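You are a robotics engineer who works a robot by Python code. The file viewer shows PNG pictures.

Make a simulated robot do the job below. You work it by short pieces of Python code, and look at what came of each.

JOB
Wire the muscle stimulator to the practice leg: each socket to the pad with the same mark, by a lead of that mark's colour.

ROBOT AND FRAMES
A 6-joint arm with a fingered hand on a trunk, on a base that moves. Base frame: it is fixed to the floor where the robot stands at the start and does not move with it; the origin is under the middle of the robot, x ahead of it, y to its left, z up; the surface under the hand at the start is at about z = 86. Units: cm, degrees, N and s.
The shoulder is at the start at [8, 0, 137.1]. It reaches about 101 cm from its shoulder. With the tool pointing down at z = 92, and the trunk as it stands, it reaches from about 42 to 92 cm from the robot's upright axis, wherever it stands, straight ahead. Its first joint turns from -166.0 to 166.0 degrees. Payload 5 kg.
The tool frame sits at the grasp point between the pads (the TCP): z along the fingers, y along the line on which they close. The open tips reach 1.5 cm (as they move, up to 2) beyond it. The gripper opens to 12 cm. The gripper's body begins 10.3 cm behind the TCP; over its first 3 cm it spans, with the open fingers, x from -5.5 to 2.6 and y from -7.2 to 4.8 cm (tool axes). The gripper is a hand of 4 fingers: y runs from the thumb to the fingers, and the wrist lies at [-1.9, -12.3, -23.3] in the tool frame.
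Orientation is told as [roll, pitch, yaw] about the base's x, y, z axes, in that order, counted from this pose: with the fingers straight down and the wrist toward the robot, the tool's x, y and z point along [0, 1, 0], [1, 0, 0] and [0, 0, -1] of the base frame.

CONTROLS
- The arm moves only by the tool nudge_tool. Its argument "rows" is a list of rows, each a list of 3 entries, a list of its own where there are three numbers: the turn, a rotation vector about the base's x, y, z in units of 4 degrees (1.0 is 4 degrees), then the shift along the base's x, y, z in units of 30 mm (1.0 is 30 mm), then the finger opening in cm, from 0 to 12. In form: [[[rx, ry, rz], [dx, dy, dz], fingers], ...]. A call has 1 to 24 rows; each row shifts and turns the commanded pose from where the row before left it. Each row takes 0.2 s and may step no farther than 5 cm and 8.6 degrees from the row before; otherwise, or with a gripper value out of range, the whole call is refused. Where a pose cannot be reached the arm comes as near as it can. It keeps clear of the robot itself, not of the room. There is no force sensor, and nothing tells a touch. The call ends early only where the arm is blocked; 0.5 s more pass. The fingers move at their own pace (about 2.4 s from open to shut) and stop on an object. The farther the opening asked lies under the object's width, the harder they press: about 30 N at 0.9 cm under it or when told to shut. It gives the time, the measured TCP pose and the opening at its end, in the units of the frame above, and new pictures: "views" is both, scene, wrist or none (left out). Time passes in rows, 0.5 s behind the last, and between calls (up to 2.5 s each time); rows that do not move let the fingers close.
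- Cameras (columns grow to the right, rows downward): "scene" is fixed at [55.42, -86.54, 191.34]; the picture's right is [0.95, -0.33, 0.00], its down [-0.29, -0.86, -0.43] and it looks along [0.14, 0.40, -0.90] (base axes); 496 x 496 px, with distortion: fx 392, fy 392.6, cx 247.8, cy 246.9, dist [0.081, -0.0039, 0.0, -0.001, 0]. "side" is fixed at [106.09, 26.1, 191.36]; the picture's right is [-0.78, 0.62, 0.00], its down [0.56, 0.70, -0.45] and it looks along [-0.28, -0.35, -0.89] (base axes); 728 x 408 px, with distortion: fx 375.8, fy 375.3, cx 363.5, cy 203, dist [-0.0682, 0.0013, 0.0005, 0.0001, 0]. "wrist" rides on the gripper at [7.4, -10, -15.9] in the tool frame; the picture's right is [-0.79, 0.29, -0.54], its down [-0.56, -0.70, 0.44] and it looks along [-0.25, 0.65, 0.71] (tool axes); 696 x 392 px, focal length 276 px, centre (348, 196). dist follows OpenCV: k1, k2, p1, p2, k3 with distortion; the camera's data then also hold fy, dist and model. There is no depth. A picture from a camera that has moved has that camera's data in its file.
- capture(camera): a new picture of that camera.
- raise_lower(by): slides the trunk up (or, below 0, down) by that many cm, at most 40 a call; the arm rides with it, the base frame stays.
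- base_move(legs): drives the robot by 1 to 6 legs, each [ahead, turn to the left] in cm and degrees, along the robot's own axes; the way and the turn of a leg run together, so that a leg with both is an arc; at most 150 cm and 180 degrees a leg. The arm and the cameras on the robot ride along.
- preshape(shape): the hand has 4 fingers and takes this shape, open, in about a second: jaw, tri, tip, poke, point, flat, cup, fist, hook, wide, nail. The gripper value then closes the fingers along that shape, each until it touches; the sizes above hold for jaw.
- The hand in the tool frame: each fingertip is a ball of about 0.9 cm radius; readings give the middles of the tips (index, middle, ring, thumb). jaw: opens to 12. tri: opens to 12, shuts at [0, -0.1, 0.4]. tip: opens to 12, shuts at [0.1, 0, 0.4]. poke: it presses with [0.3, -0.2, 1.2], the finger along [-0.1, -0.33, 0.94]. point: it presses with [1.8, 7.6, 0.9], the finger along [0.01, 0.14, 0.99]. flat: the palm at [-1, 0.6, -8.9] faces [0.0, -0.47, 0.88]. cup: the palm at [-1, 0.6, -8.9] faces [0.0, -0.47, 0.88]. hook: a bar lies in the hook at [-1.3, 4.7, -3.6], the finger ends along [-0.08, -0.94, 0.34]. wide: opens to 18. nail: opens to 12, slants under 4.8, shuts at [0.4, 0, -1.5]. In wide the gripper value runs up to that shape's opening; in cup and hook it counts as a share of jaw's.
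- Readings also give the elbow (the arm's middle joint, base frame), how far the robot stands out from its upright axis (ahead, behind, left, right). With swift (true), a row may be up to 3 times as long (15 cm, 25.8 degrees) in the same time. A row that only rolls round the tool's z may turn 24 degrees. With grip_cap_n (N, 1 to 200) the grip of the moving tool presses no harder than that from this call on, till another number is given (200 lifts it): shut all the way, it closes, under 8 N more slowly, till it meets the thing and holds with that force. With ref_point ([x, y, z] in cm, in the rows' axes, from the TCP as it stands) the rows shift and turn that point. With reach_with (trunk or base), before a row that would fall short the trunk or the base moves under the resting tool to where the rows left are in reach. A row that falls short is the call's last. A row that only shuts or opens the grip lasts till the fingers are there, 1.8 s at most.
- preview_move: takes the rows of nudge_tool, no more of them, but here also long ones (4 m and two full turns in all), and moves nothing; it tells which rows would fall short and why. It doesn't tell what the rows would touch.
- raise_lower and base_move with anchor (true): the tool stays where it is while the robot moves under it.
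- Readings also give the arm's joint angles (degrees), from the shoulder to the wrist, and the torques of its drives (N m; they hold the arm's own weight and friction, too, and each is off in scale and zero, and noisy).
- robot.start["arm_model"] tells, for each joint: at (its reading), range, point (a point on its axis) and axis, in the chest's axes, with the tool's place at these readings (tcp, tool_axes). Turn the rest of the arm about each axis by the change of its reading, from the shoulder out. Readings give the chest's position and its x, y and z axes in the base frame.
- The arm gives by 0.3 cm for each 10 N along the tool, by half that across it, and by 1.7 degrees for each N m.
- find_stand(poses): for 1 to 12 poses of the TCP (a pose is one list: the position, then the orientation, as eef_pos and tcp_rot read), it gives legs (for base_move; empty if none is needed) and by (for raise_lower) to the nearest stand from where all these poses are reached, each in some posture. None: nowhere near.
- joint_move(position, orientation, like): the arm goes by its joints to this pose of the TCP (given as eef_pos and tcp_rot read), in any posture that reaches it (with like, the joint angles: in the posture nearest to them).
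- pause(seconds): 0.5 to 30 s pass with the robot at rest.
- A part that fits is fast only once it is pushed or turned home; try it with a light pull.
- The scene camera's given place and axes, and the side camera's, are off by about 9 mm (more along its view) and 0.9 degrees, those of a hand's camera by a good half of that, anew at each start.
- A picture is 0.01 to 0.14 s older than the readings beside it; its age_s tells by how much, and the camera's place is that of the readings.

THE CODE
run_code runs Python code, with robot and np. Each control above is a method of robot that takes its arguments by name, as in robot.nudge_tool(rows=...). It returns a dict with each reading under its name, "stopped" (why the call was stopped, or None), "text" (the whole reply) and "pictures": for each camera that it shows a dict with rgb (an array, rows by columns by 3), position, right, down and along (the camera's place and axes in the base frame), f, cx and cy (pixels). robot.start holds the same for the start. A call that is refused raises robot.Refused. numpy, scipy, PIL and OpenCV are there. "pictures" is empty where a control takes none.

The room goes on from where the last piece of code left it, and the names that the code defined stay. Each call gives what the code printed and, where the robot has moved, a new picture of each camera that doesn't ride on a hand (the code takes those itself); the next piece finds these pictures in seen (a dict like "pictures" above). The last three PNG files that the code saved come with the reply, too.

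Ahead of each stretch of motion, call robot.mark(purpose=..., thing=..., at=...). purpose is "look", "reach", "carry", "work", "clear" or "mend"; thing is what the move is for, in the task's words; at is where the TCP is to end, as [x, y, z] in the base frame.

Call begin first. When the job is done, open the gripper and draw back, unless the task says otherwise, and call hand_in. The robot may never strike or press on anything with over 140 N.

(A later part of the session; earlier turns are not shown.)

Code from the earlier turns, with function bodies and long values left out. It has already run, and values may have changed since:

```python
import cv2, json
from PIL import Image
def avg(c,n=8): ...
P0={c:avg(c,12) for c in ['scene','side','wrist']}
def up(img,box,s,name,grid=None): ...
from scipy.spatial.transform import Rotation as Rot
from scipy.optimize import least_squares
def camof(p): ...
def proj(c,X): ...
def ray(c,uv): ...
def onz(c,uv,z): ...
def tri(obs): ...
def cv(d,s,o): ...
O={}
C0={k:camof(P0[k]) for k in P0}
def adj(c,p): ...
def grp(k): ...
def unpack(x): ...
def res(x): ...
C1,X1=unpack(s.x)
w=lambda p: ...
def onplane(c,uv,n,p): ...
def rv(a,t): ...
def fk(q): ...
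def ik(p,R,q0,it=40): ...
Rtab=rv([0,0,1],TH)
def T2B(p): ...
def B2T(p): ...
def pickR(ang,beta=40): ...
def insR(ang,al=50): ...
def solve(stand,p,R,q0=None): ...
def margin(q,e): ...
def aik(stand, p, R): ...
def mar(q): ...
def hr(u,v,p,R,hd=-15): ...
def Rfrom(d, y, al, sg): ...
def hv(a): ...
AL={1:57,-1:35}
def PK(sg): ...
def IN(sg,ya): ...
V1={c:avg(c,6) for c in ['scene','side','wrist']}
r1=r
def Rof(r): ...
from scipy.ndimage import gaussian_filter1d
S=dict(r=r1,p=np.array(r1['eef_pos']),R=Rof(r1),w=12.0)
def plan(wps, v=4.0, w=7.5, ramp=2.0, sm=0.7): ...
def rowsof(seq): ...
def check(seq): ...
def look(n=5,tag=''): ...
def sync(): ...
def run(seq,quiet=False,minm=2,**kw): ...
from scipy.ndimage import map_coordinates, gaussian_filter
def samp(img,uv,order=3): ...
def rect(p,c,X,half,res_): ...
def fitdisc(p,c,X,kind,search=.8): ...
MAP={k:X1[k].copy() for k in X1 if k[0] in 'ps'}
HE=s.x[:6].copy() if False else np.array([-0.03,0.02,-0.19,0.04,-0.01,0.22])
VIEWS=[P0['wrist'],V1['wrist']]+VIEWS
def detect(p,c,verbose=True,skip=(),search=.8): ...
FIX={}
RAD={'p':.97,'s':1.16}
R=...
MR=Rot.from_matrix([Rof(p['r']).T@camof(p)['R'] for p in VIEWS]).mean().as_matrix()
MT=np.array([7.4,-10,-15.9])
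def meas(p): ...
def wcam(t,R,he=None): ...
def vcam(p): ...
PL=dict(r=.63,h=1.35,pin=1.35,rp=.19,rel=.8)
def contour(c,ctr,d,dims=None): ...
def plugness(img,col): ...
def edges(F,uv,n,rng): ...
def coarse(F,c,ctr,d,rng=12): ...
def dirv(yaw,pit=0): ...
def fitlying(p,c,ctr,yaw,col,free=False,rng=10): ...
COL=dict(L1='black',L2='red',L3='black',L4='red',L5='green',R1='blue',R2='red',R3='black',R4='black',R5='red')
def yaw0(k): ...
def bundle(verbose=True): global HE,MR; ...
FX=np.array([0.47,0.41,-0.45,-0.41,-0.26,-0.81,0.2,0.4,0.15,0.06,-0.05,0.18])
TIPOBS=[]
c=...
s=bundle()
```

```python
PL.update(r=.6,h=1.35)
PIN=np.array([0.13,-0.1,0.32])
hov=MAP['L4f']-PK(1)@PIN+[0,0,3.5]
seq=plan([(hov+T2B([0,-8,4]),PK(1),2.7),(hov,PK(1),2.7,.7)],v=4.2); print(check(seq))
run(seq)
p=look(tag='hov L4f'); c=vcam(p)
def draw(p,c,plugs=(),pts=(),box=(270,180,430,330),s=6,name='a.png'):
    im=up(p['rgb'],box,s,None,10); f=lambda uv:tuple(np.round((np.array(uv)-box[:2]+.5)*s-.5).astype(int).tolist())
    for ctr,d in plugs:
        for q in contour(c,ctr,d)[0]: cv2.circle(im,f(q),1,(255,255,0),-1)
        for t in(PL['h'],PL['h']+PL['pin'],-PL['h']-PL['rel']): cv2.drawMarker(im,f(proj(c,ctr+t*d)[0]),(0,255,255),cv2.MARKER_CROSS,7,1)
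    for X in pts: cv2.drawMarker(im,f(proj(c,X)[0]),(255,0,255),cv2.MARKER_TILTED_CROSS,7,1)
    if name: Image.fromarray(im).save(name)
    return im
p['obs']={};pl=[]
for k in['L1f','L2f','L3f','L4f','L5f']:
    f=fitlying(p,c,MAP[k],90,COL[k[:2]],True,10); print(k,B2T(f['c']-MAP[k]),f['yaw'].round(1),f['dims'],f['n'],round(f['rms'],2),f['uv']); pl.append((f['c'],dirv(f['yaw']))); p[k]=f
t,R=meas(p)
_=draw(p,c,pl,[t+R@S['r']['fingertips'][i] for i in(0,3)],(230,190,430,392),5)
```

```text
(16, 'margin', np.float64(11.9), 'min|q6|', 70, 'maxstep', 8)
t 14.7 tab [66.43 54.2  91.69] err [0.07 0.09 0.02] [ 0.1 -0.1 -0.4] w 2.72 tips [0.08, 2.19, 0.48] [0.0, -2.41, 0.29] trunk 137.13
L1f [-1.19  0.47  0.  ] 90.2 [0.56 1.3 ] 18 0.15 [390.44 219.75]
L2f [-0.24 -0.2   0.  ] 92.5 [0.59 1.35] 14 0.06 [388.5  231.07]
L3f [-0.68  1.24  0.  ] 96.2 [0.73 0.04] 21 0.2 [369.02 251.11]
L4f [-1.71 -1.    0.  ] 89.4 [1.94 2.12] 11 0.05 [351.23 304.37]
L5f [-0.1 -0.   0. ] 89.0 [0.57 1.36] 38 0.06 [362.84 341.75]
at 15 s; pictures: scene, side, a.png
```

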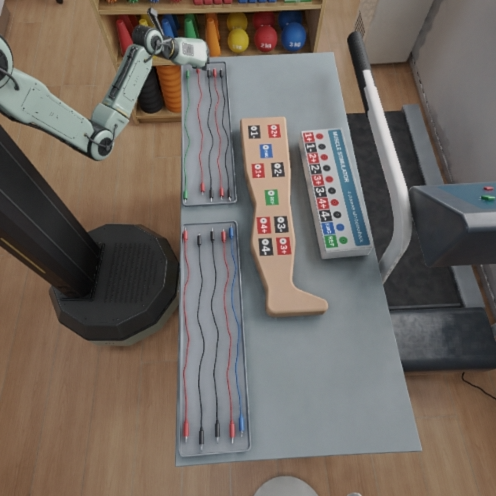

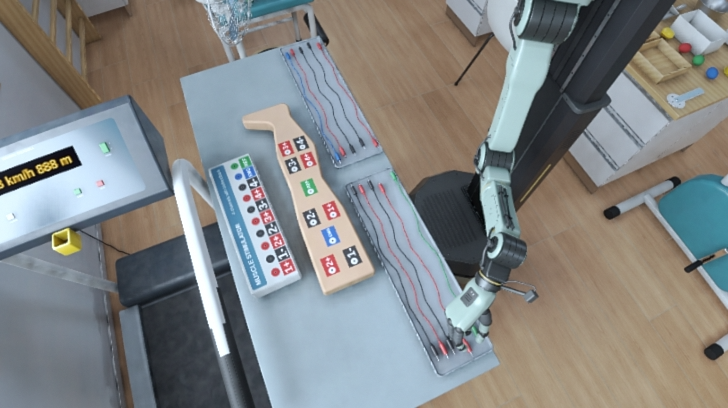

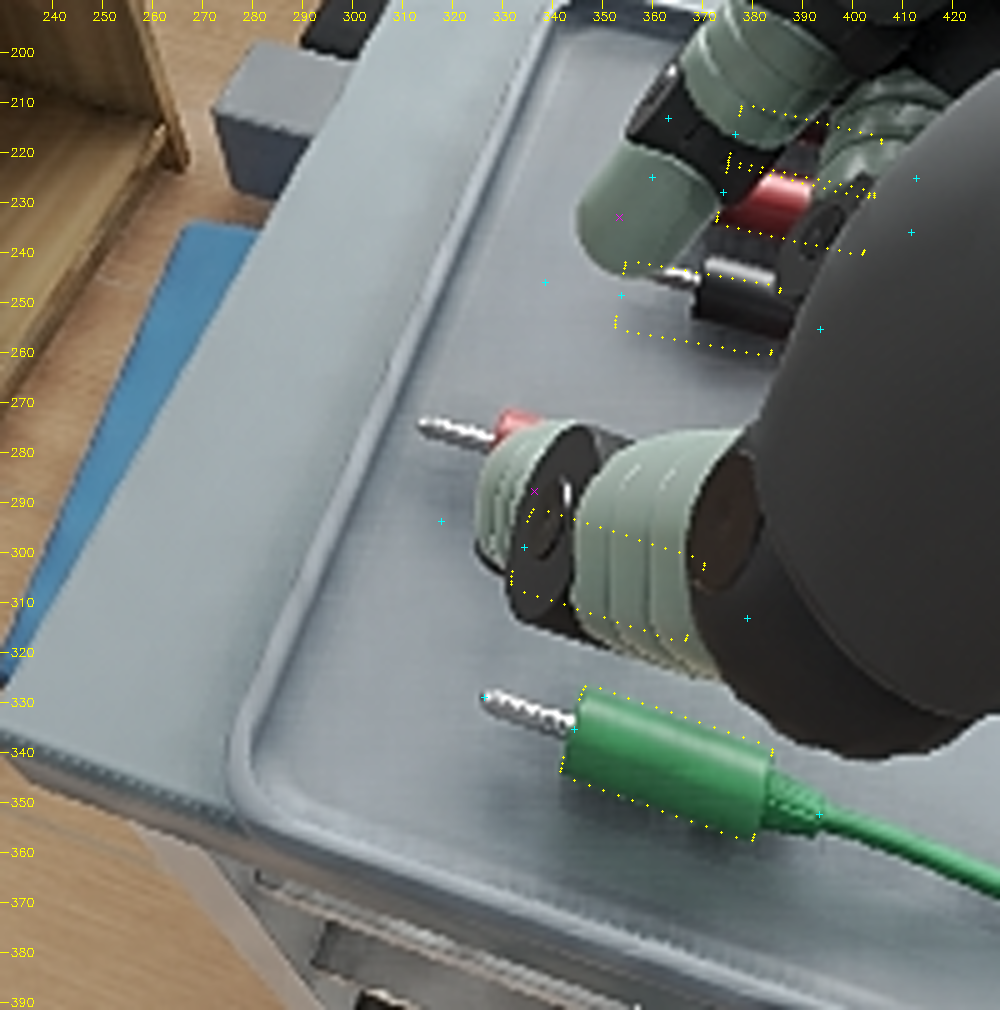

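```python
p['obs']={'L5f':p['L5f']['uv']}
q=onz(c,[(313.3,274.3)],MAP['L4f'][2])[0]-hv(90)*(PL['h']+PL['pin']); print(B2T(q),B2T(MAP['L4f']))
p['obs']['L4f']=proj(c,q)[0]
s=bundle(); print(B2T(MAP['L4f']), B2T(p['pose'][0]-S['p']), np.degrees(Rot.from_matrix(p['pose'][1]@S['R'].T).as_rotvec()))
PIN=np.array([0.08,-0.1,0.38])
g=MAP['L4f']-.2*hv(90)+[0,0,.33]
tgt=g-PK(1)@PIN-(p['pose'][0]-S['p'])*.7
seq=plan([(tgt,PK(1),2.0)],v=1.2,ramp=2); print(check(seq),B2T(tgt))
print(S['r']['joint torques'])
r=run(seq); print(r['joint torques'],r['fingertips'])
p=look(tag='down L4f'); c=vcam(p); t,R=meas(p)
_=draw(p,c,[(MAP['L4f'],dirv(90))],[t+R@S['r']['fingertips'][i] for i in(0,3)],(280,190,430,340),6)
```

```text
[65.99 54.32 87.98] [66.26 54.39 87.98]
HE [-0.2  -0.05 -0.26 -0.44  0.1   0.58] sd [0.1  0.08 0.06 0.12 0.14 0.19] z [91.09 91.85 87.31] [0.2  0.2  0.21] xy sd [0.21 0.15] rms 0.37 pose dev [0.03 0.03 0.01 0.03 0.03 0.03]
[66.06 54.78 87.31] [-0.    0.06  0.05] [ 0.1  -0.12 -0.38]
(6, 'margin', np.float64(45.1), 'min|q6|', 65, 'maxstep', 2) [66.16 54.27 87.88]
[-0.18, 13.59, 1.24, 11.0, -0.8, 1.12, -0.05]
t 16.1 tab [66.2  54.21 88.08] err [ 0.05 -0.06  0.2 ] [ 0.2 -0.1 -0.3] w 1.75 tips [0.1, 1.91, 0.5] [0.02, -1.99, 0.38] trunk 137.13
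[-0.54, 11.22, 0.93, 9.42, -0.74, 0.77, -0.12] [[0.1, 1.91, 0.5], [-1.13, -0.4, -5.41], [-3.29, -0.96, -6.61], [0.02, -1.99, 0.38]]
at 17 s; pictures: scene, side, a.png
```

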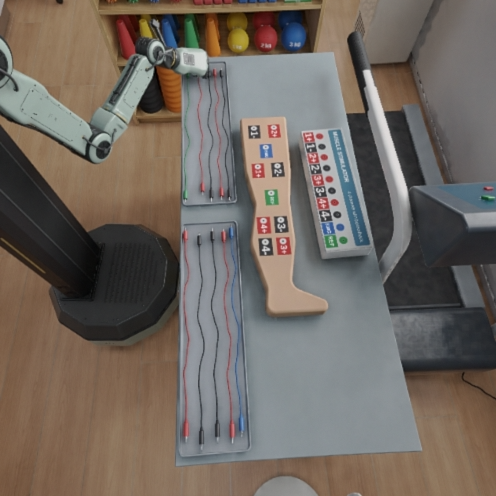

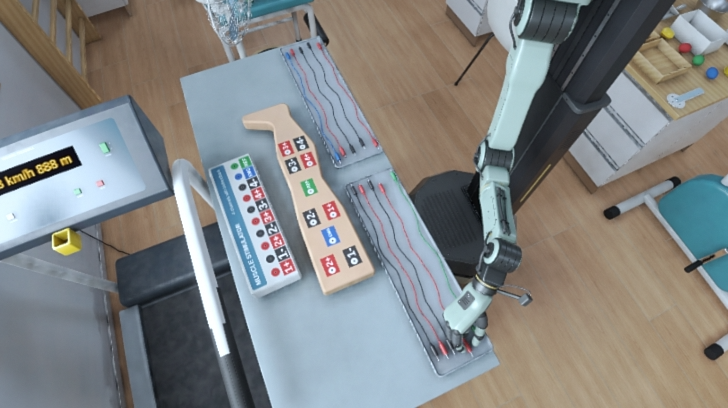

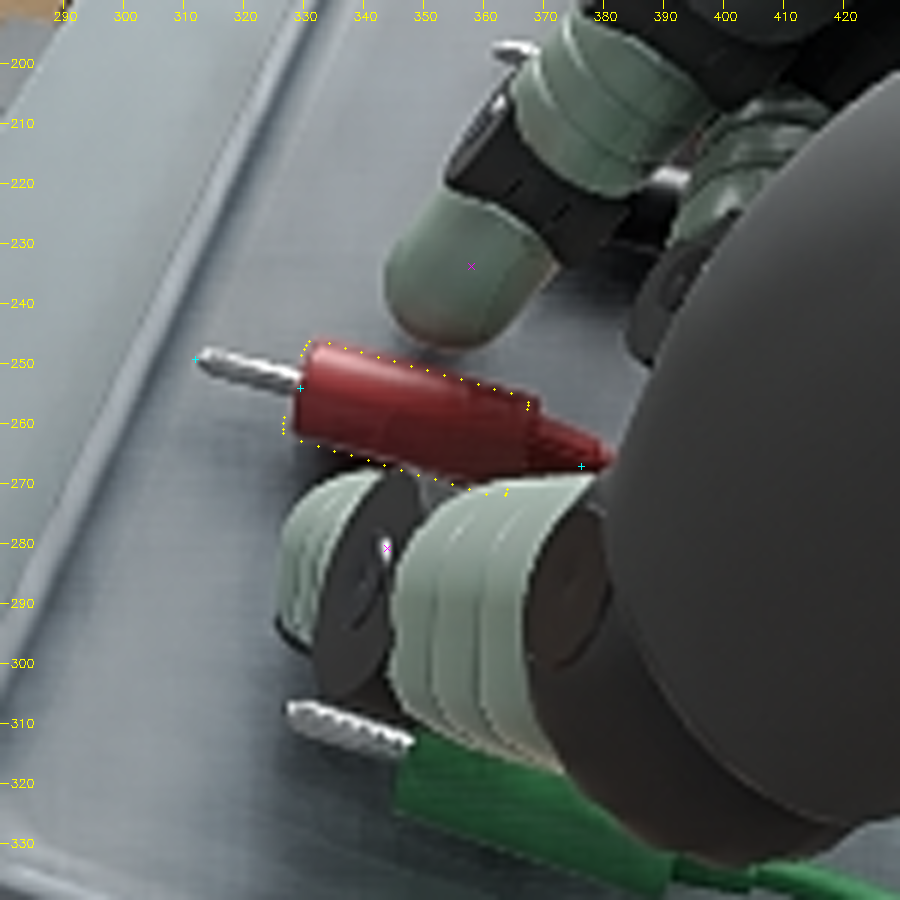

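```python
print(r['text'])
TIPOBS[:]=[(np.array([354.5,236.3]),np.array([0.1,1.91,0.5])),(np.array([338.8,281.]),np.array([0.02,-1.99,0.38]))]
p0=S['p']+[0,0,.1]
r=run([(p0,S['R'],2.0),(p0,S['R'],0),(p0,S['R'],0)],grip_cap_n=25); print(r['joint torques'],r['fingertips'])
pa=look(tag='closed')
robot.mark(purpose='carry',thing='red plug to pad 2+',at=(MAP['p2+']+[0,0,1.8]).tolist())
r=run(plan([(p0+[0,0,1.5],S['R'],0,.4),(p0+T2B([1,-3,6]),S['R'],0)],v=2,ramp=1.5)); print(r['joint torques'],r['fingertips'])
pb=look(tag='lifted')
Image.fromarray(np.hstack([up(x['rgb'],(295,210,405,310),6,None,10) for x in(pa,pb)])).save('a.png')
```

```text
time_s: 16.1
eef_pos: [77.98, 35.23, 88.08]
tcp_rot: [33.2, -0.1, -15.3]
width: 1.75
shape: tip
fingertips: [[0.1, 1.91, 0.5], [-1.13, -0.4, -5.41], [-3.29, -0.96, -6.61], [0.02, -1.99, 0.38]]
joint angles: [-61.5, 13.9, 0.0, 96.0, -16.9, -64.6, 68.9]
joint torques: [-0.54, 11.22, 0.93, 9.42, -0.74, 0.77, -0.12]
elbow: [37.32, 2.81, 98.65]
joints allow a turn about the tool's z of: [120.0, -210.0]
trunk travel left (down, up): [-65.1, 18.9]
robot x, y, heading: [19.23, -3.53, -20.2]
stands out: [47.1, 29.6, 58.4, 33.8]
chest position: [19.53, -3.46, 137.13]
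chest axes: [[0.9385, -0.3454, 0.0002], [0.3454, 0.9385, 0.0003], [-0.0003, -0.0002, 1.0]]
t 18.5 tab [66.2  54.27 88.45] err [0.04 0.01 0.47] [ 0.6 -0.3 -0.4] w 0.01 tips [0.32, 0.44, 0.36] [0.24, -0.74, 0.19] trunk 137.13
[0.43, 9.47, 0.95, 7.38, -0.73, -0.03, -0.3] [[0.32, 0.44, 0.36], [-1.09, -0.4, -6.32], [-3.27, -0.75, -7.31], [0.24, -0.74, 0.19]]
t 20.2 tab [67.15 51.25 94.03] err [-0.   -0.02  0.05] [ 0.2 -0.1 -0.3] w 0.0 tips [0.36, 0.36, 0.44] [0.01, -0.58, 0.13] trunk 137.12
[0.3, 13.18, 1.1, 10.4, -0.59, 1.06, -0.13] [[0.36, 0.36, 0.44], [-1.03, -0.28, -6.91], [-3.31, -0.48, -7.65], [0.01, -0.58, 0.13]]
at 20 s; pictures: scene, side, a.png
```

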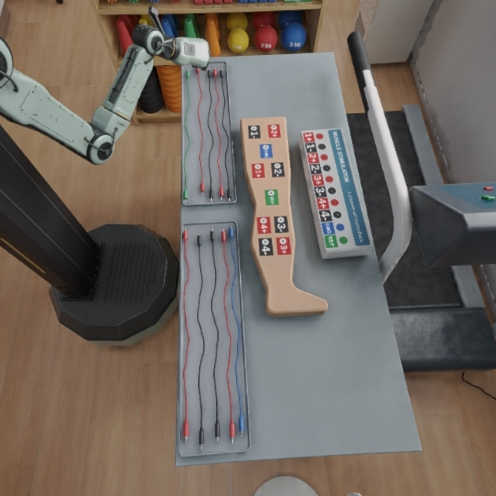

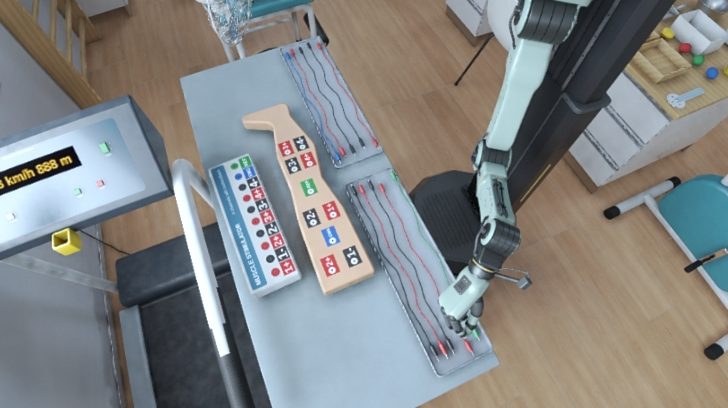

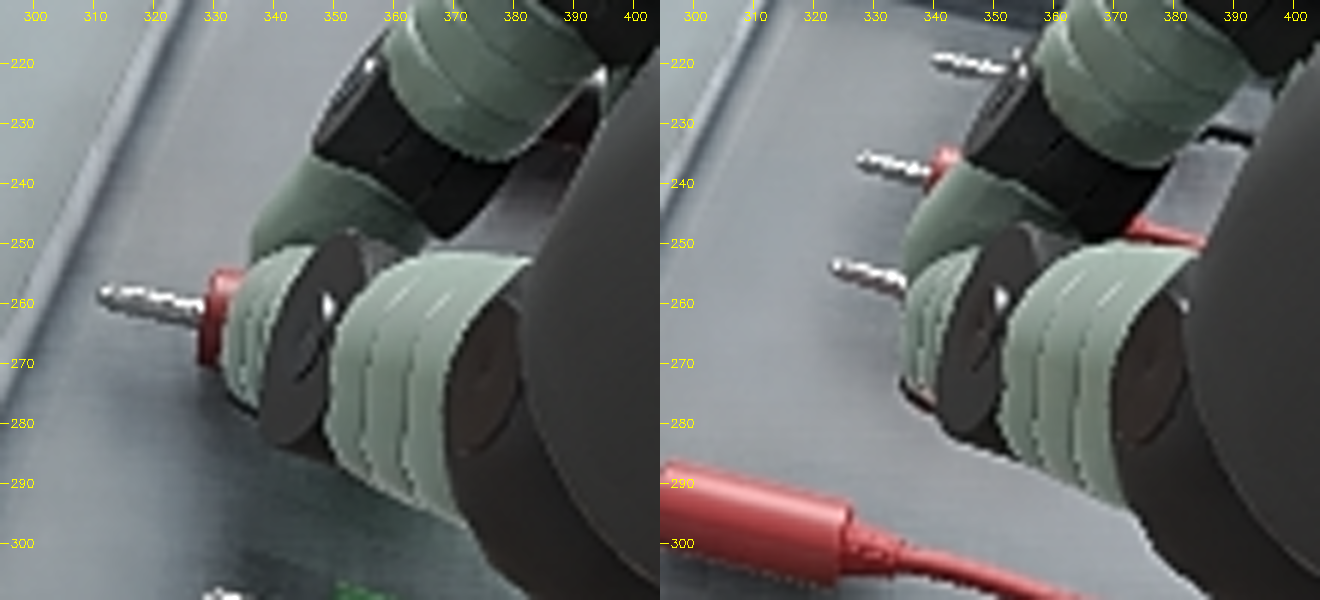

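```python
pd=[v for v in VIEWS if v.get('tag')=='down L4f'][0]
for p in(pd,pa,pb):
    c=vcam(p)
    for k in['L4f','L5f']:
        if proj(c,MAP[k])[0,1]>385: continue
        f=fitlying(p,c,MAP[k],90,COL[k[:2]],True,8); print(p['tag'],k,B2T(f['c']-MAP[k]),f['yaw'].round(1),f['dims'],f['n'],round(f['rms'],2),f['uv']); p[k]=f
pd['obs']={'L4f':pd['L4f']['uv']}
s=bundle()
c=vcam(pb)
_=draw(pb,c,[(MAP[k],dirv(90)) for k in['L1f','L2f','L3f','L4f','L5f']],[],(240,190,420,392),5)
_=up(seen['side']['rgb'],(420,260,540,380),8,'b.png',10)
```

```text
down L4f L4f [ 0.06 -0.11  0.  ] 89.0 [0.6  1.37] 34 0.1 [349.04 258.86]
down L4f L5f [ 0.87 -0.06  0.  ] 89.2 [1.39 1.35] 14 0.0 [372.21 308.36]
closed L4f [-0.29 -0.02  0.  ] 92.5 [0.52 1.37] 9 0.07 [347.98 265.16]
closed L5f [0.03 0.01 0.  ] 88.5 [0.57 1.38] 34 0.09 [369.66 323.16]
lifted L4f [-0.21 -0.03  0.  ] 93.8 [0.59 1.37] 38 0.04 [309.74 296.49]
lifted L5f [0.07 0.01 0.  ] 88.9 [0.58 1.38] 38 0.02 [322.17 347.89]
HE [-0.2  -0.03 -0.31 -0.18  0.    0.54] sd [0.1  0.08 0.06 0.06 0.07 0.17] z [91.3  92.06 87.52] [0.2  0.2  0.21] xy sd [0.15 0.11] rms 0.4 pose dev [0.04 0.05 0.03 0.03 0.02 0.03]
at 20 s; pictures: a.png, b.png
```

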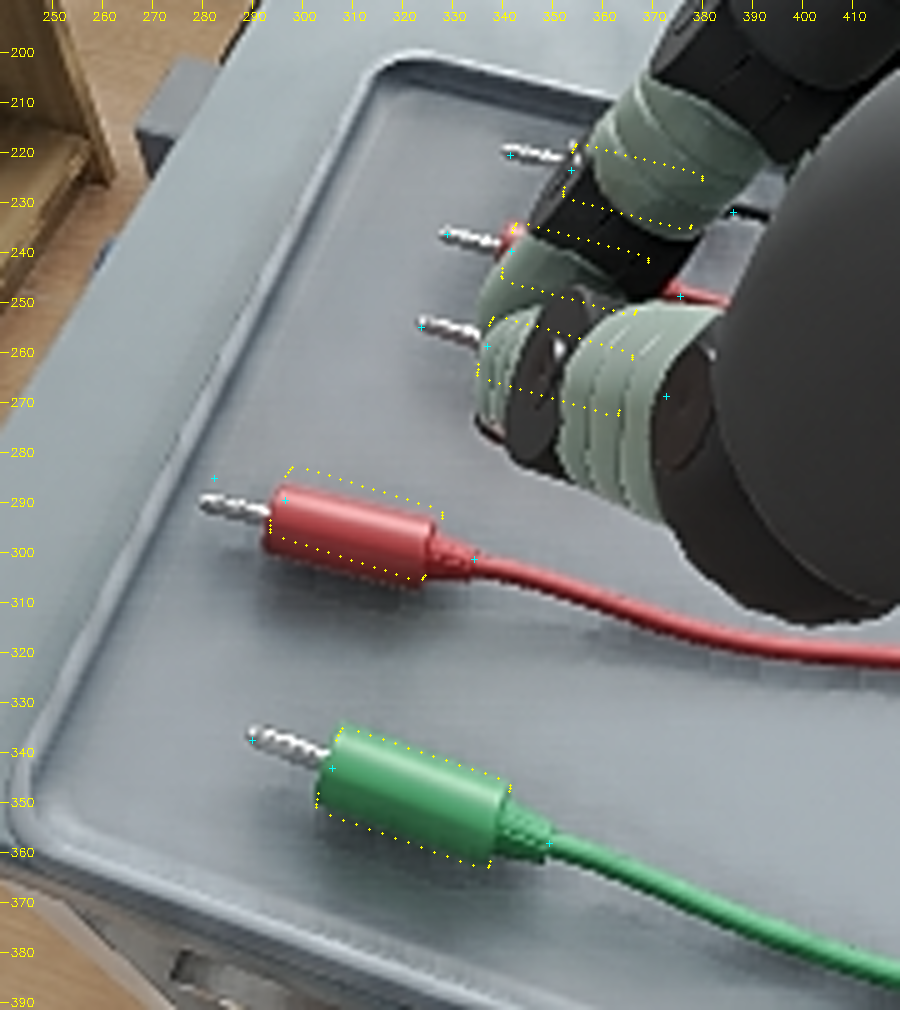

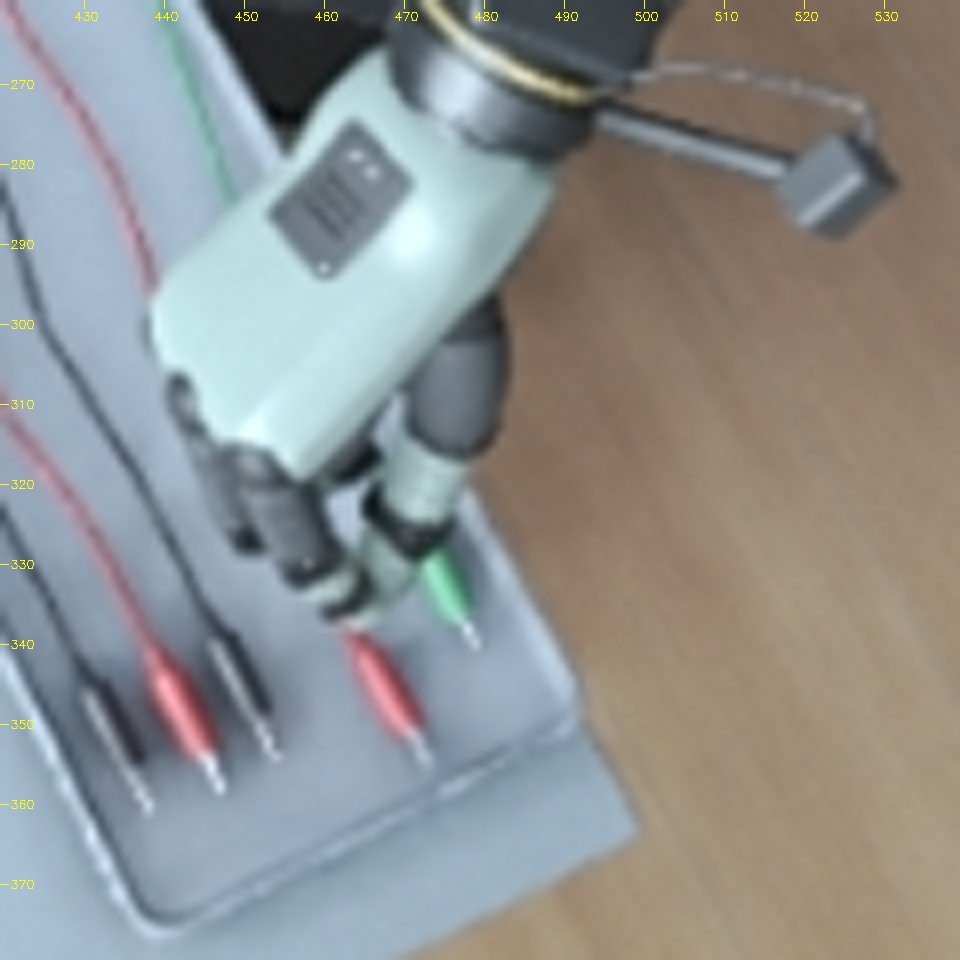

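```python
f=fitlying(pb,vcam(pb),MAP['L4f'],92,'red',False,8); print(B2T(f['c']),f['yaw'])
pb['obs']={'L5f':pb['L5f']['uv']}; pa['obs']={'L5f':pa['L5f']['uv']}
AL[1]=66
Rg=Rfrom(dirv(f['yaw']),hv(f['yaw']-90),AL[1],1)
PIN=np.array([0.06,-0.05,0.44])
g=f['c']-.15*dirv(f['yaw'])+T2B([.08,0,0]); g[2]=87.35
tgt=g-Rg@PIN
robot.mark(purpose='mend',thing='red plug, second pinch',at=tgt.tolist())
seq=plan([(tgt+[0,0,2.5],Rg,2.3),(tgt,Rg,2.0,.5)],v=2,ramp=2); print(check(seq),B2T(tgt))
r=run(seq,grip_cap_n=5); print(r['joint torques'],r['fingertips'])
def tipsW(r): return B2T(np.array(r['eef_pos'])+np.array(r['fingertips'])[[0,3]]@Rof(r).T)
print(tipsW(r))
p=look(tag='down2 L4f'); c=vcam(p); t,R=meas(p)
_=draw(p,c,[(f['c'],dirv(f['yaw']))],[t+R@S['r']['fingertips'][i] for i in(0,3)],(280,190,430,340),5)
```

```text
[65.91 54.49 87.52] 93.8851483869581
(7, 'margin', np.float64(40.0), 'min|q6|', 72, 'maxstep', 3) [66.06 54.11 87.73]
t 22.1 tab [66.1  54.08 88.  ] err [ 0.03 -0.03  0.27] [ 0.62 -0.26 -0.38] w 1.99 tips [0.03, 1.88, 0.49] [0.05, -1.95, 0.26] trunk 137.17
[0.06, 12.16, 0.95, 8.56, -0.37, 0.54, -0.19] [[0.03, 1.88, 0.49], [-1.05, -0.38, -5.61], [-3.36, -0.79, -6.66], [0.05, -1.95, 0.26]]
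[[67.96 54.43 87.58]
 [64.14 54.11 87.77]]
at 22 s; pictures: scene, side, a.png
```

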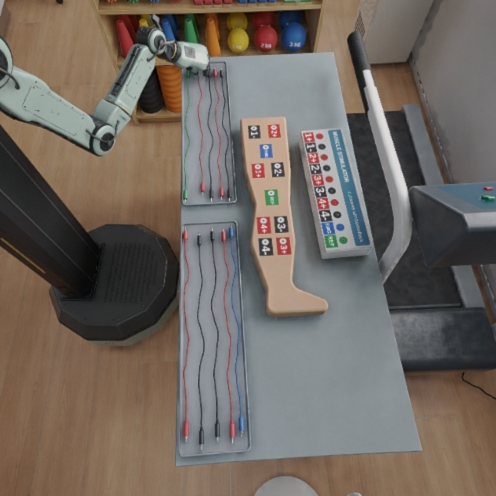

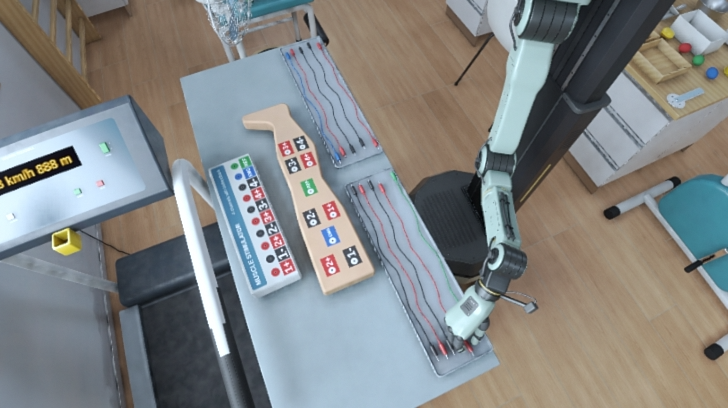

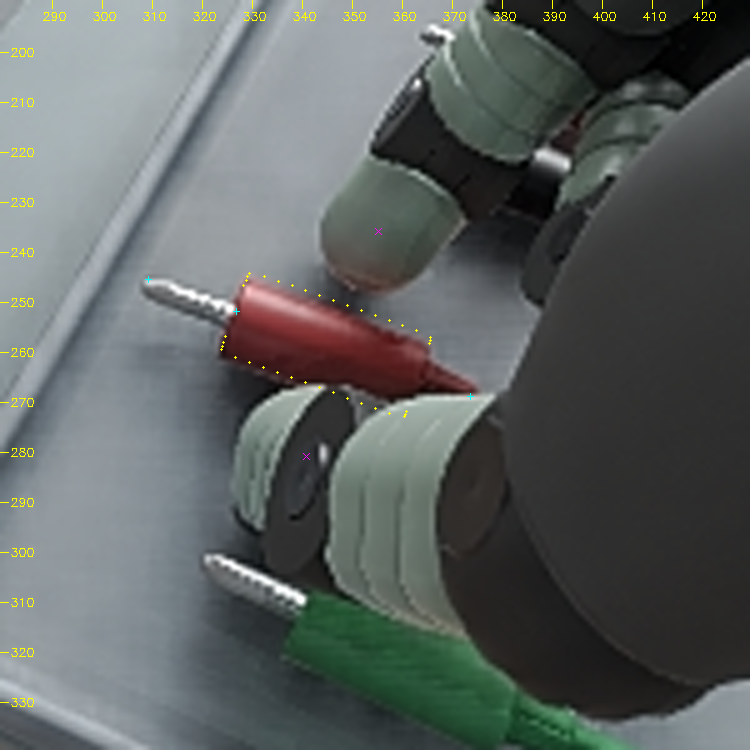

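```python
pd2=p
p0=S['p']+[0,0,.05]
r=run([(p0,S['R'],0),(p0,S['R'],0)],grip_cap_n=5); print(r['joint torques'],r['fingertips'],tipsW(r))
pa=look(tag='closed2')
Image.fromarray(np.hstack([up(x['rgb'],(295,210,405,310),6,None,10) for x in(pd2,pa)])).save('a.png')
```

```text
t 23.9 tab [66.05 54.12 88.  ] err [-0.01  0.01  0.22] [ 0.72 -0.25 -0.38] w 0.55 tips [0.3, 0.95, 0.53] [0.15, -1.41, 0.36] trunk 137.15
[0.17, 11.81, 1.05, 8.69, -0.84, 0.57, -0.18] [[0.3, 0.95, 0.53], [-1.11, -0.47, -6.38], [-3.26, -0.89, -7.3], [0.15, -1.41, 0.36]] [[66.97 54.67 87.65]
 [64.63 54.32 87.73]]
at 24 s; pictures: scene, side, a.png
```

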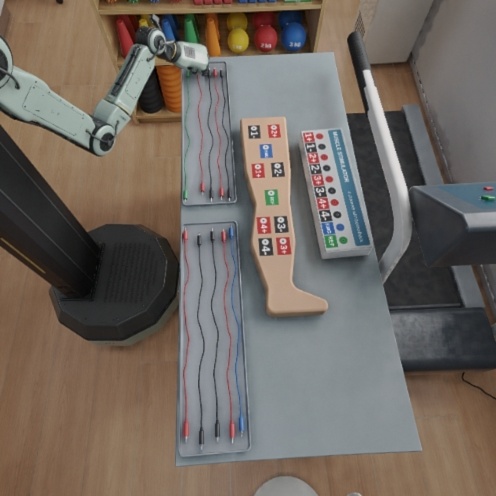

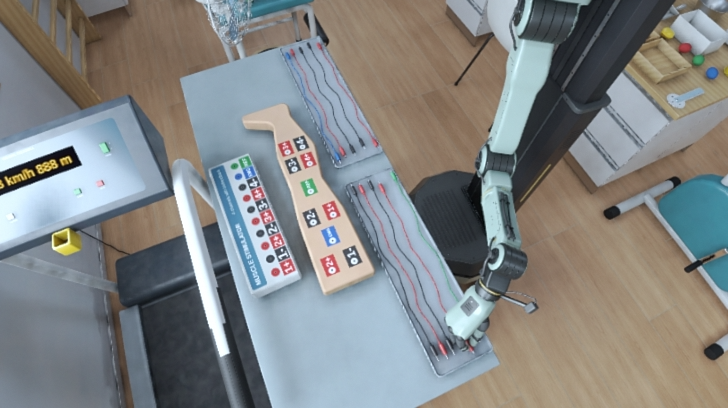

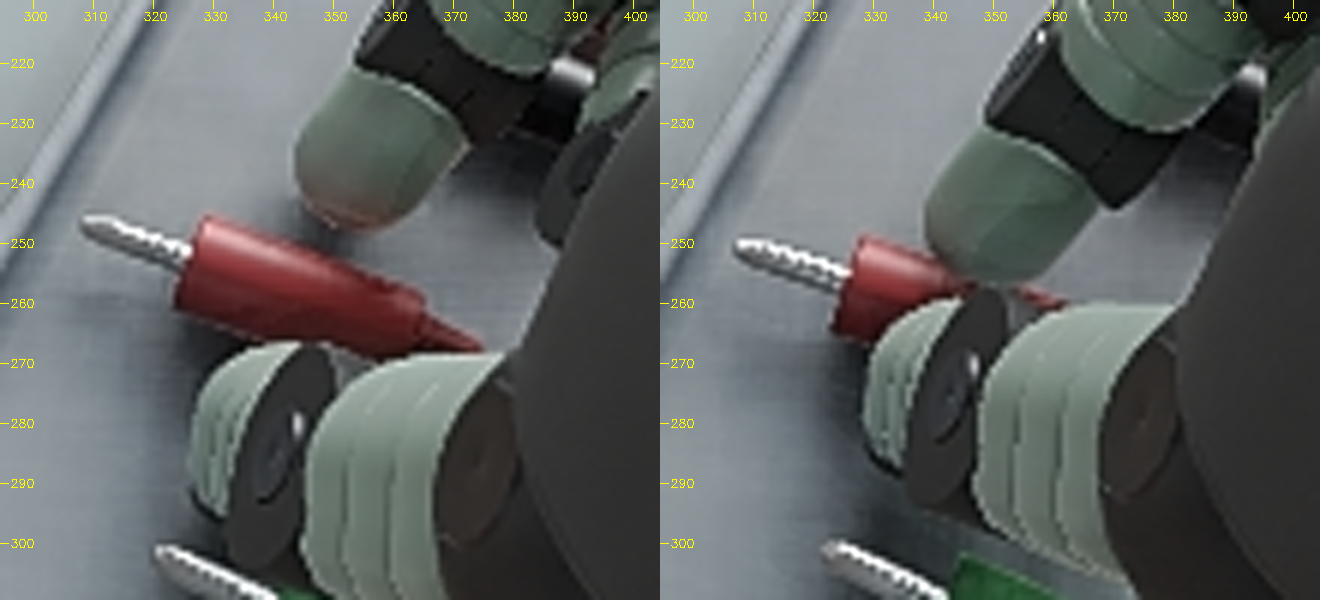

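```python
robot.mark(purpose='carry',thing='red plug to pad 2+',at=(MAP['p2+']+[0,0,1.8]).tolist())
p0=S['p'].copy()
r=run([(p0+T2B([0,-.15*i,.7*i]),S['R'],0) for i in(.6,1.5,2.5,3.5,4.5)]); print(r['joint torques'],r['fingertips'],tipsW(r))
pb=look(tag='lift2')
Image.fromarray(np.hstack([up(x['rgb'],(295,210,405,310),6,None,10) for x in(pa,pb)])).save('a.png')
```

```text
t 25.4 tab [66.24 53.32 90.94] err [ 0.17 -0.11  0.01] [ 0.51 -0.17 -0.28] w 0.0 tips [0.31, 0.55, 0.52] [0.03, -0.94, 0.25] trunk 137.21
[0.23, 14.25, 0.94, 10.52, -0.73, 1.02, -0.04] [[0.31, 0.55, 0.52], [-1.12, -0.35, -5.69], [-3.3, -0.83, -6.82], [0.03, -0.94, 0.25]] [[66.76 53.85 90.6 ]
 [65.29 53.39 90.72]]
at 25 s; pictures: scene, side, a.png
```

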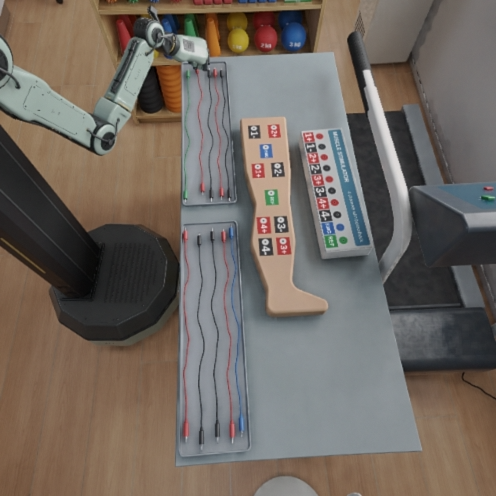

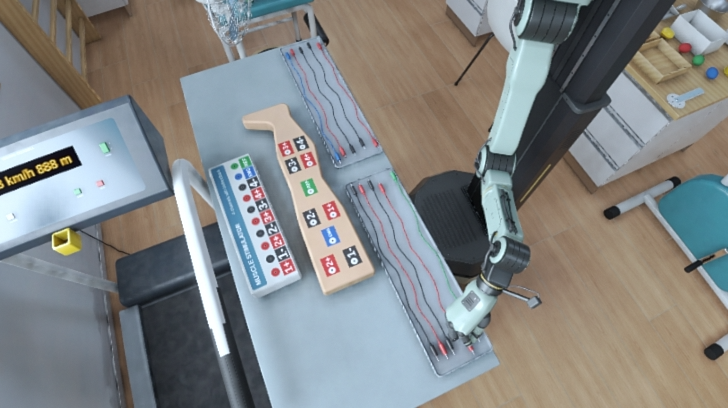

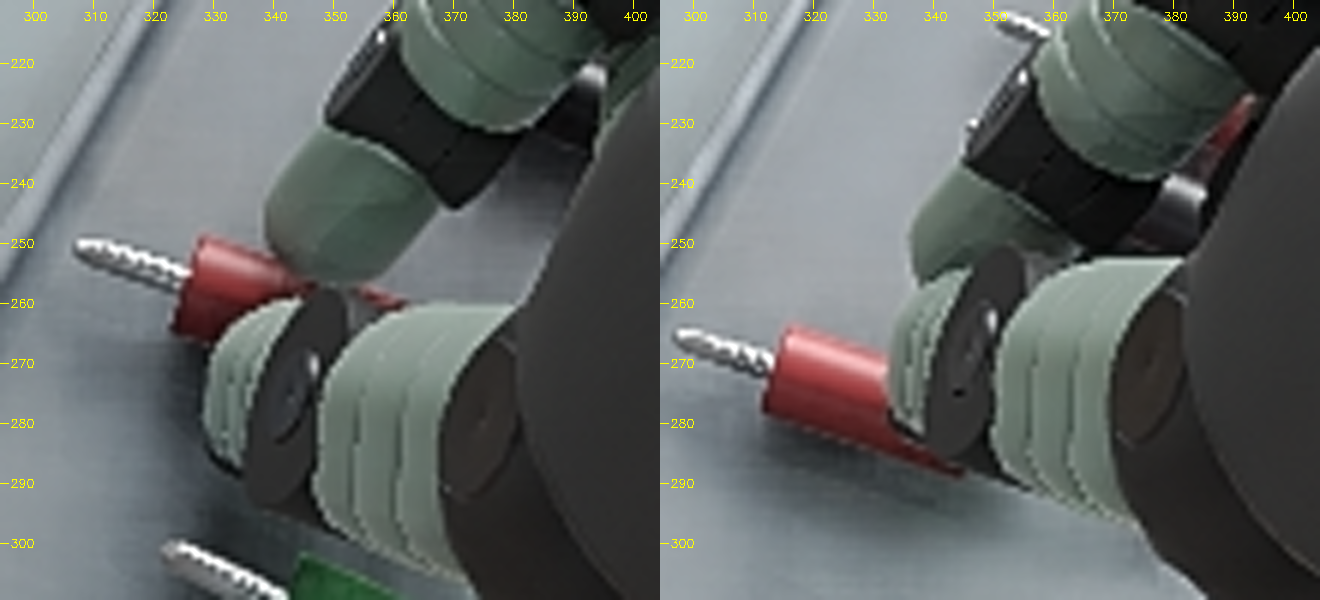

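```python
ZP=87.05
c=vcam(pb); print(pb['r']['eef_pos'])
q=onz(c,[(297.2,265.0),(313.7,271.3)],87.52); print(B2T(q))
robot.mark(purpose='mend',thing='red plug, nail pinch',at=[77.8,35.5,86.5])
r=robot.preshape(shape='nail'); S['r']=r; S['w']=12
Rg=Rfrom(dirv(92),hv(2),80,1)
tgt=T2B([65.9,53.9,91.0])
seq=plan([(tgt,Rg,7)],v=1,w=4,ramp=1); seq=[(a,b,2.4) for a,b,w in seq]; seq+=[seq[-1]]; print(check(seq))
r=run(seq,grip_cap_n=5); print(r['fingertips'],tipsW(r))
p=look(tag='nail hover'); Q={k:avg(k,8) for k in('scene','side')}
c=vcam(p); t,R=meas(p); print(robot.capture(camera='wrist')['text'])
_=draw(p,c,[],[t+R@S['r']['fingertips'][i] for i in(0,1,2,3)],(290,170,450,330),6)
Image.fromarray(np.hstack([up(Q['side']['rgb'],(435,290,505,360),10,None,10),up(Q['scene']['rgb'],(160,20,230,90),10,None,10)])).save('b.png')
```

```text
[77.78, 34.36, 90.94]
[[65.36 57.04 87.52]
 [65.44 55.65 87.52]]
(6, 'margin', np.float64(27.3), 'min|q6|', 78, 'maxstep', 3)
t 28.1 tab [66.   53.93 91.04] err [0.1  0.03 0.04] [ 0.52 -0.48 -0.1 ] w 3.4 tips [0.43, 2.31, -1.45] [0.29, -2.48, -1.75] trunk 137.21
[[0.43, 2.31, -1.45], [-1.07, -0.45, -5.54], [-3.27, -0.81, -6.62], [0.29, -2.48, -1.75]] [[68.29 54.16 92.56]
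 [63.51 53.81 92.79]]
taken
at 28 s; pictures: scene, side, a.png, b.png
```

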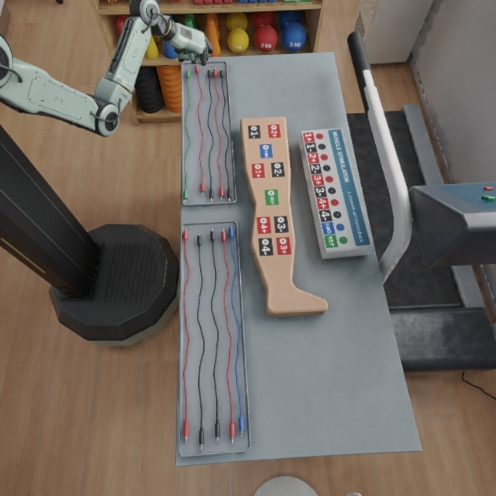

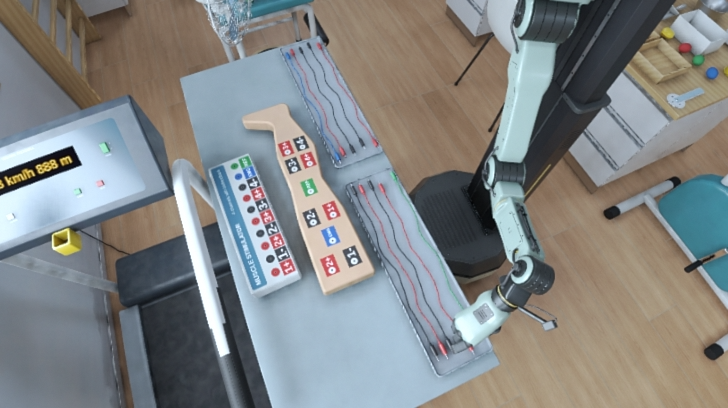

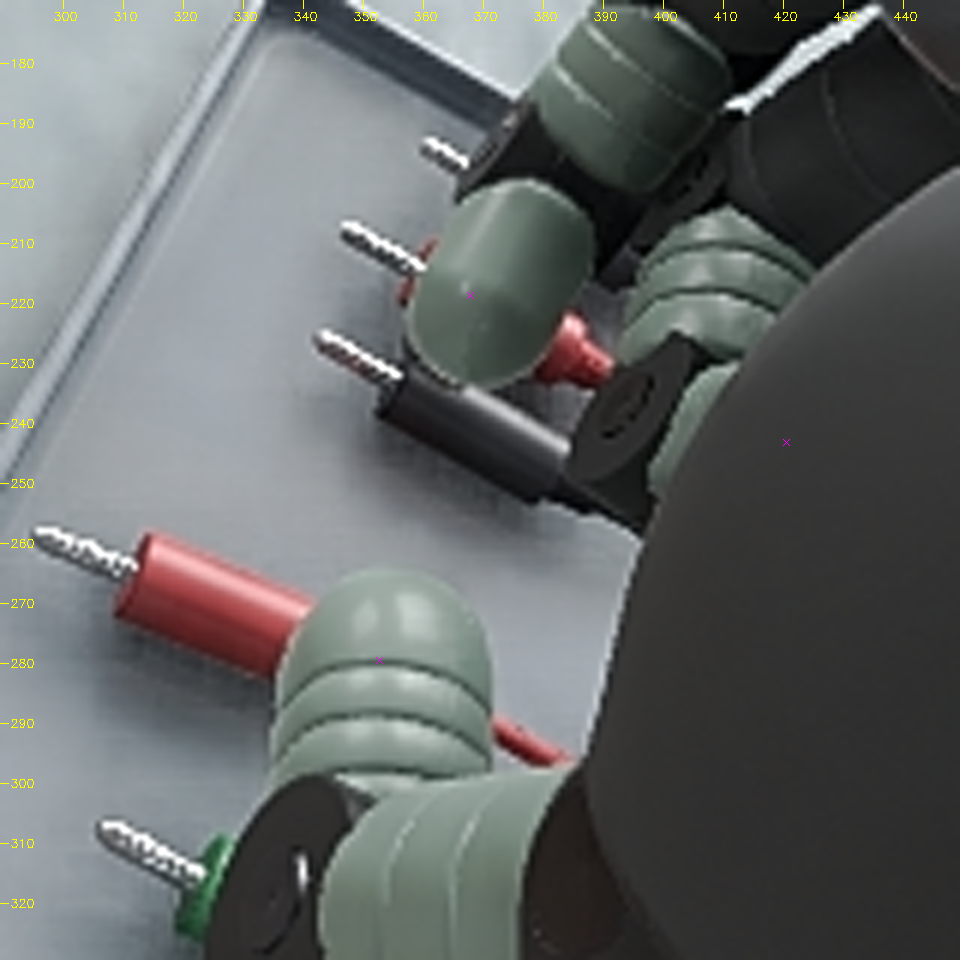

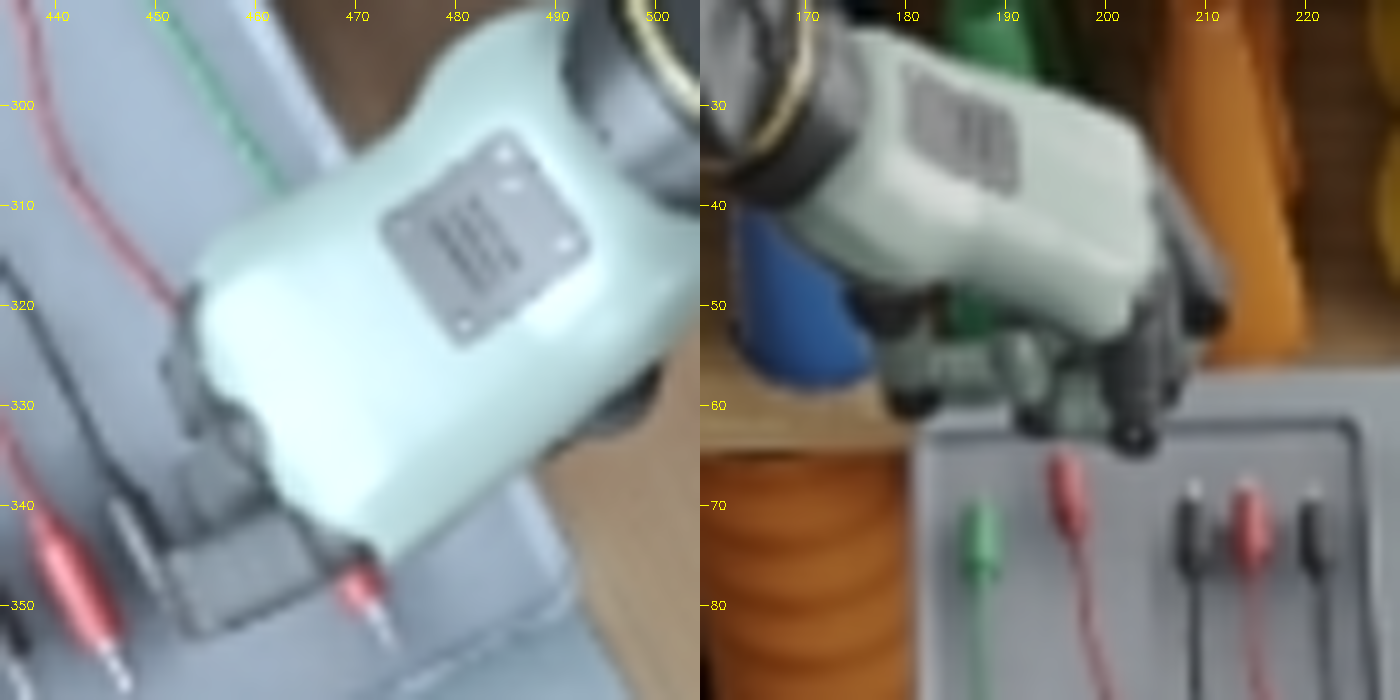

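```python
def bundle(verbose=True,zprior=None):
    global HE,MR
    MR=Rot.from_matrix([Rof(p['r']).T@camof(p)['R'] for p in VIEWS]).mean().as_matrix()
    vs=[p for p in VIEWS if p.get('obs')]; ms=[meas(p) for p in vs]; ks=sorted(MAP); ix={k:i for i,k in enumerate(ks)}
    gi=np.array([grp(k) for k in ks]); nk=len(ks); o=21+2*nk
    def un(x): return np.c_[x[21:o].reshape(-1,2),x[18:21][gi]]
    def vp(x,j): return ms[j][0]+x[o+6*j:o+6*j+3],Rot.from_rotvec(np.radians(x[o+6*j+3:o+6*j+6])).as_matrix()@ms[j][1]
    ob=[(np.array([ix[k] for k in p['obs']]),np.array(list(p['obs'].values())),np.array([.15 if grp(k)<2 else .4 for k in p['obs']])[:,None]) for p in vs]
    fo=[(np.array([ix[k] for k in FIX[c]]),np.array(list(FIX[c].values())),np.array([.12 if grp(k)<2 else .5 for k in FIX[c]])[:,None]) for c in('scene','side')]
    def rs(x):
        X=un(x); r=[]
        for j,(i,uv,sg) in enumerate(ob): r.append(((proj(wcam(*vp(x,j),x[:6]),X[i])-uv)/sg).ravel())
        for j,c in enumerate(('scene','side')): i,uv,sg=fo[j]; r.append(((proj(adj(C0[c],x[6+6*j:12+6*j]),X[i])-uv)/sg).ravel())
        r.append(x[:18]/np.array([.35]*3+[.35,.35,.7]+([.55]*3+[.6,.6,1.2])*2)); r.append(x[o:]/np.tile([.06]*3+[.09]*3,len(vs)))
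        for uv,Xt in TIPOBS: r.append((proj(wcam(np.zeros(3),np.eye(3),x[:6]),Xt)[0]-uv)/1.3)
        if zprior: r.append([(x[20]-zprior[0])/zprior[1]])
        return np.concatenate(r)
    z=[np.mean([MAP[k][2] for k in ks if grp(k)==g]) for g in range(3)]
    x0=np.r_[HE,FX,z,np.array([MAP[k][:2] for k in ks]).ravel(),np.zeros(6*len(vs))]
    s=least_squares(rs,x0,loss='soft_l1',f_scale=2,x_scale='jac',max_nfev=12); x=s.x; HE=x[:6].copy(); FX[:]=x[6:18]
    for k,X in zip(ks,un(x)): MAP[k]=X
    for j,p in enumerate(vs): p['pose']=vp(x,j)
    for j,c in enumerate(('scene','side')): C1[c]=adj(C0[c],FX[6*j:6*j+6])
    sd=np.sqrt(np.diag(np.linalg.inv(s.jac.T@s.jac)))
    if verbose: print('HE',HE,'sd',sd[:6],'z',x[18:21],sd[18:21],'xy sd',sd[o-2:o],'rms',np.sqrt(np.mean(s.fun**2)).round(2),'pose dev',x[o:].reshape(-1,6).std(0))
    return s
TIPOBS+= [(np.array([369.5,221.8]),np.array([0.43,2.31,-1.45])),(np.array([354.3,281.]),np.array([0.29,-2.48,-1.75]))]
s=bundle(); print(FX)
c0=wcam(np.zeros(3),np.eye(3)); pn=VIEWS[-1]; t,R=meas(pn)
print('middle DIP',onplane(c0,[(394,237)],[1,0,0],[-.3,0,0]),'PIP',onplane(c0,[(403,201)],[1,0,0],[-.3,0,0]))
print('thumb DIP',onplane(c0,[(336,316)],[1,0,0],[1.2,0,0]),'index DIP',onplane(c0,[(372,194)],[1,0,0],[1.6,0,0]))
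for nm,uv,x in[('ringPIP',(202.8,62.5),-4.2),('ringDIP',(192.5,61),-4.0),('thumbDIP',(180.5,59),-.3),('indexPIP',(209.5,50.5),.4)]:
    print(nm,(onplane(C1['scene'],[uv],R[:,0],t+x*R[:,0])-t)@R)
print('rim',onz(vcam(pn),[(311,208),(333,172)],87.2)@Rtab)
_=up(pn['rgb'],(340,200,400,290),12,'a.png',10)
```

```text
HE [-0.21 -0.02 -0.28 -0.23 -0.05  0.63] sd [0.11 0.09 0.07 0.05 0.07 0.19] z [91.21 91.98 87.43] [0.22 0.22 0.23] xy sd [0.17 0.12] rms 0.37 pose dev [0.03 0.04 0.02 0.03 0.01 0.02]
[ 0.42  0.2  -0.28  0.03 -0.23 -0.37  0.1   0.24  0.24  0.38  0.13  0.51]
middle DIP [[-0.3   0.24 -3.89]] PIP [[-0.3   3.22 -3.97]]
thumb DIP [[ 1.2  -5.12 -2.79]] index DIP [[ 1.6   2.93 -3.07]]
ringPIP [[-4.2   2.65 -4.  ]]
ringDIP [[-4.   -0.81 -4.79]]
thumbDIP [[-0.3  -5.16 -1.74]]
indexPIP [[ 0.4   5.35 -4.  ]]
rim [[70.6  58.12 87.2 ]
 [75.85 58.   87.2 ]]
at 28 s; pictures: a.png
```

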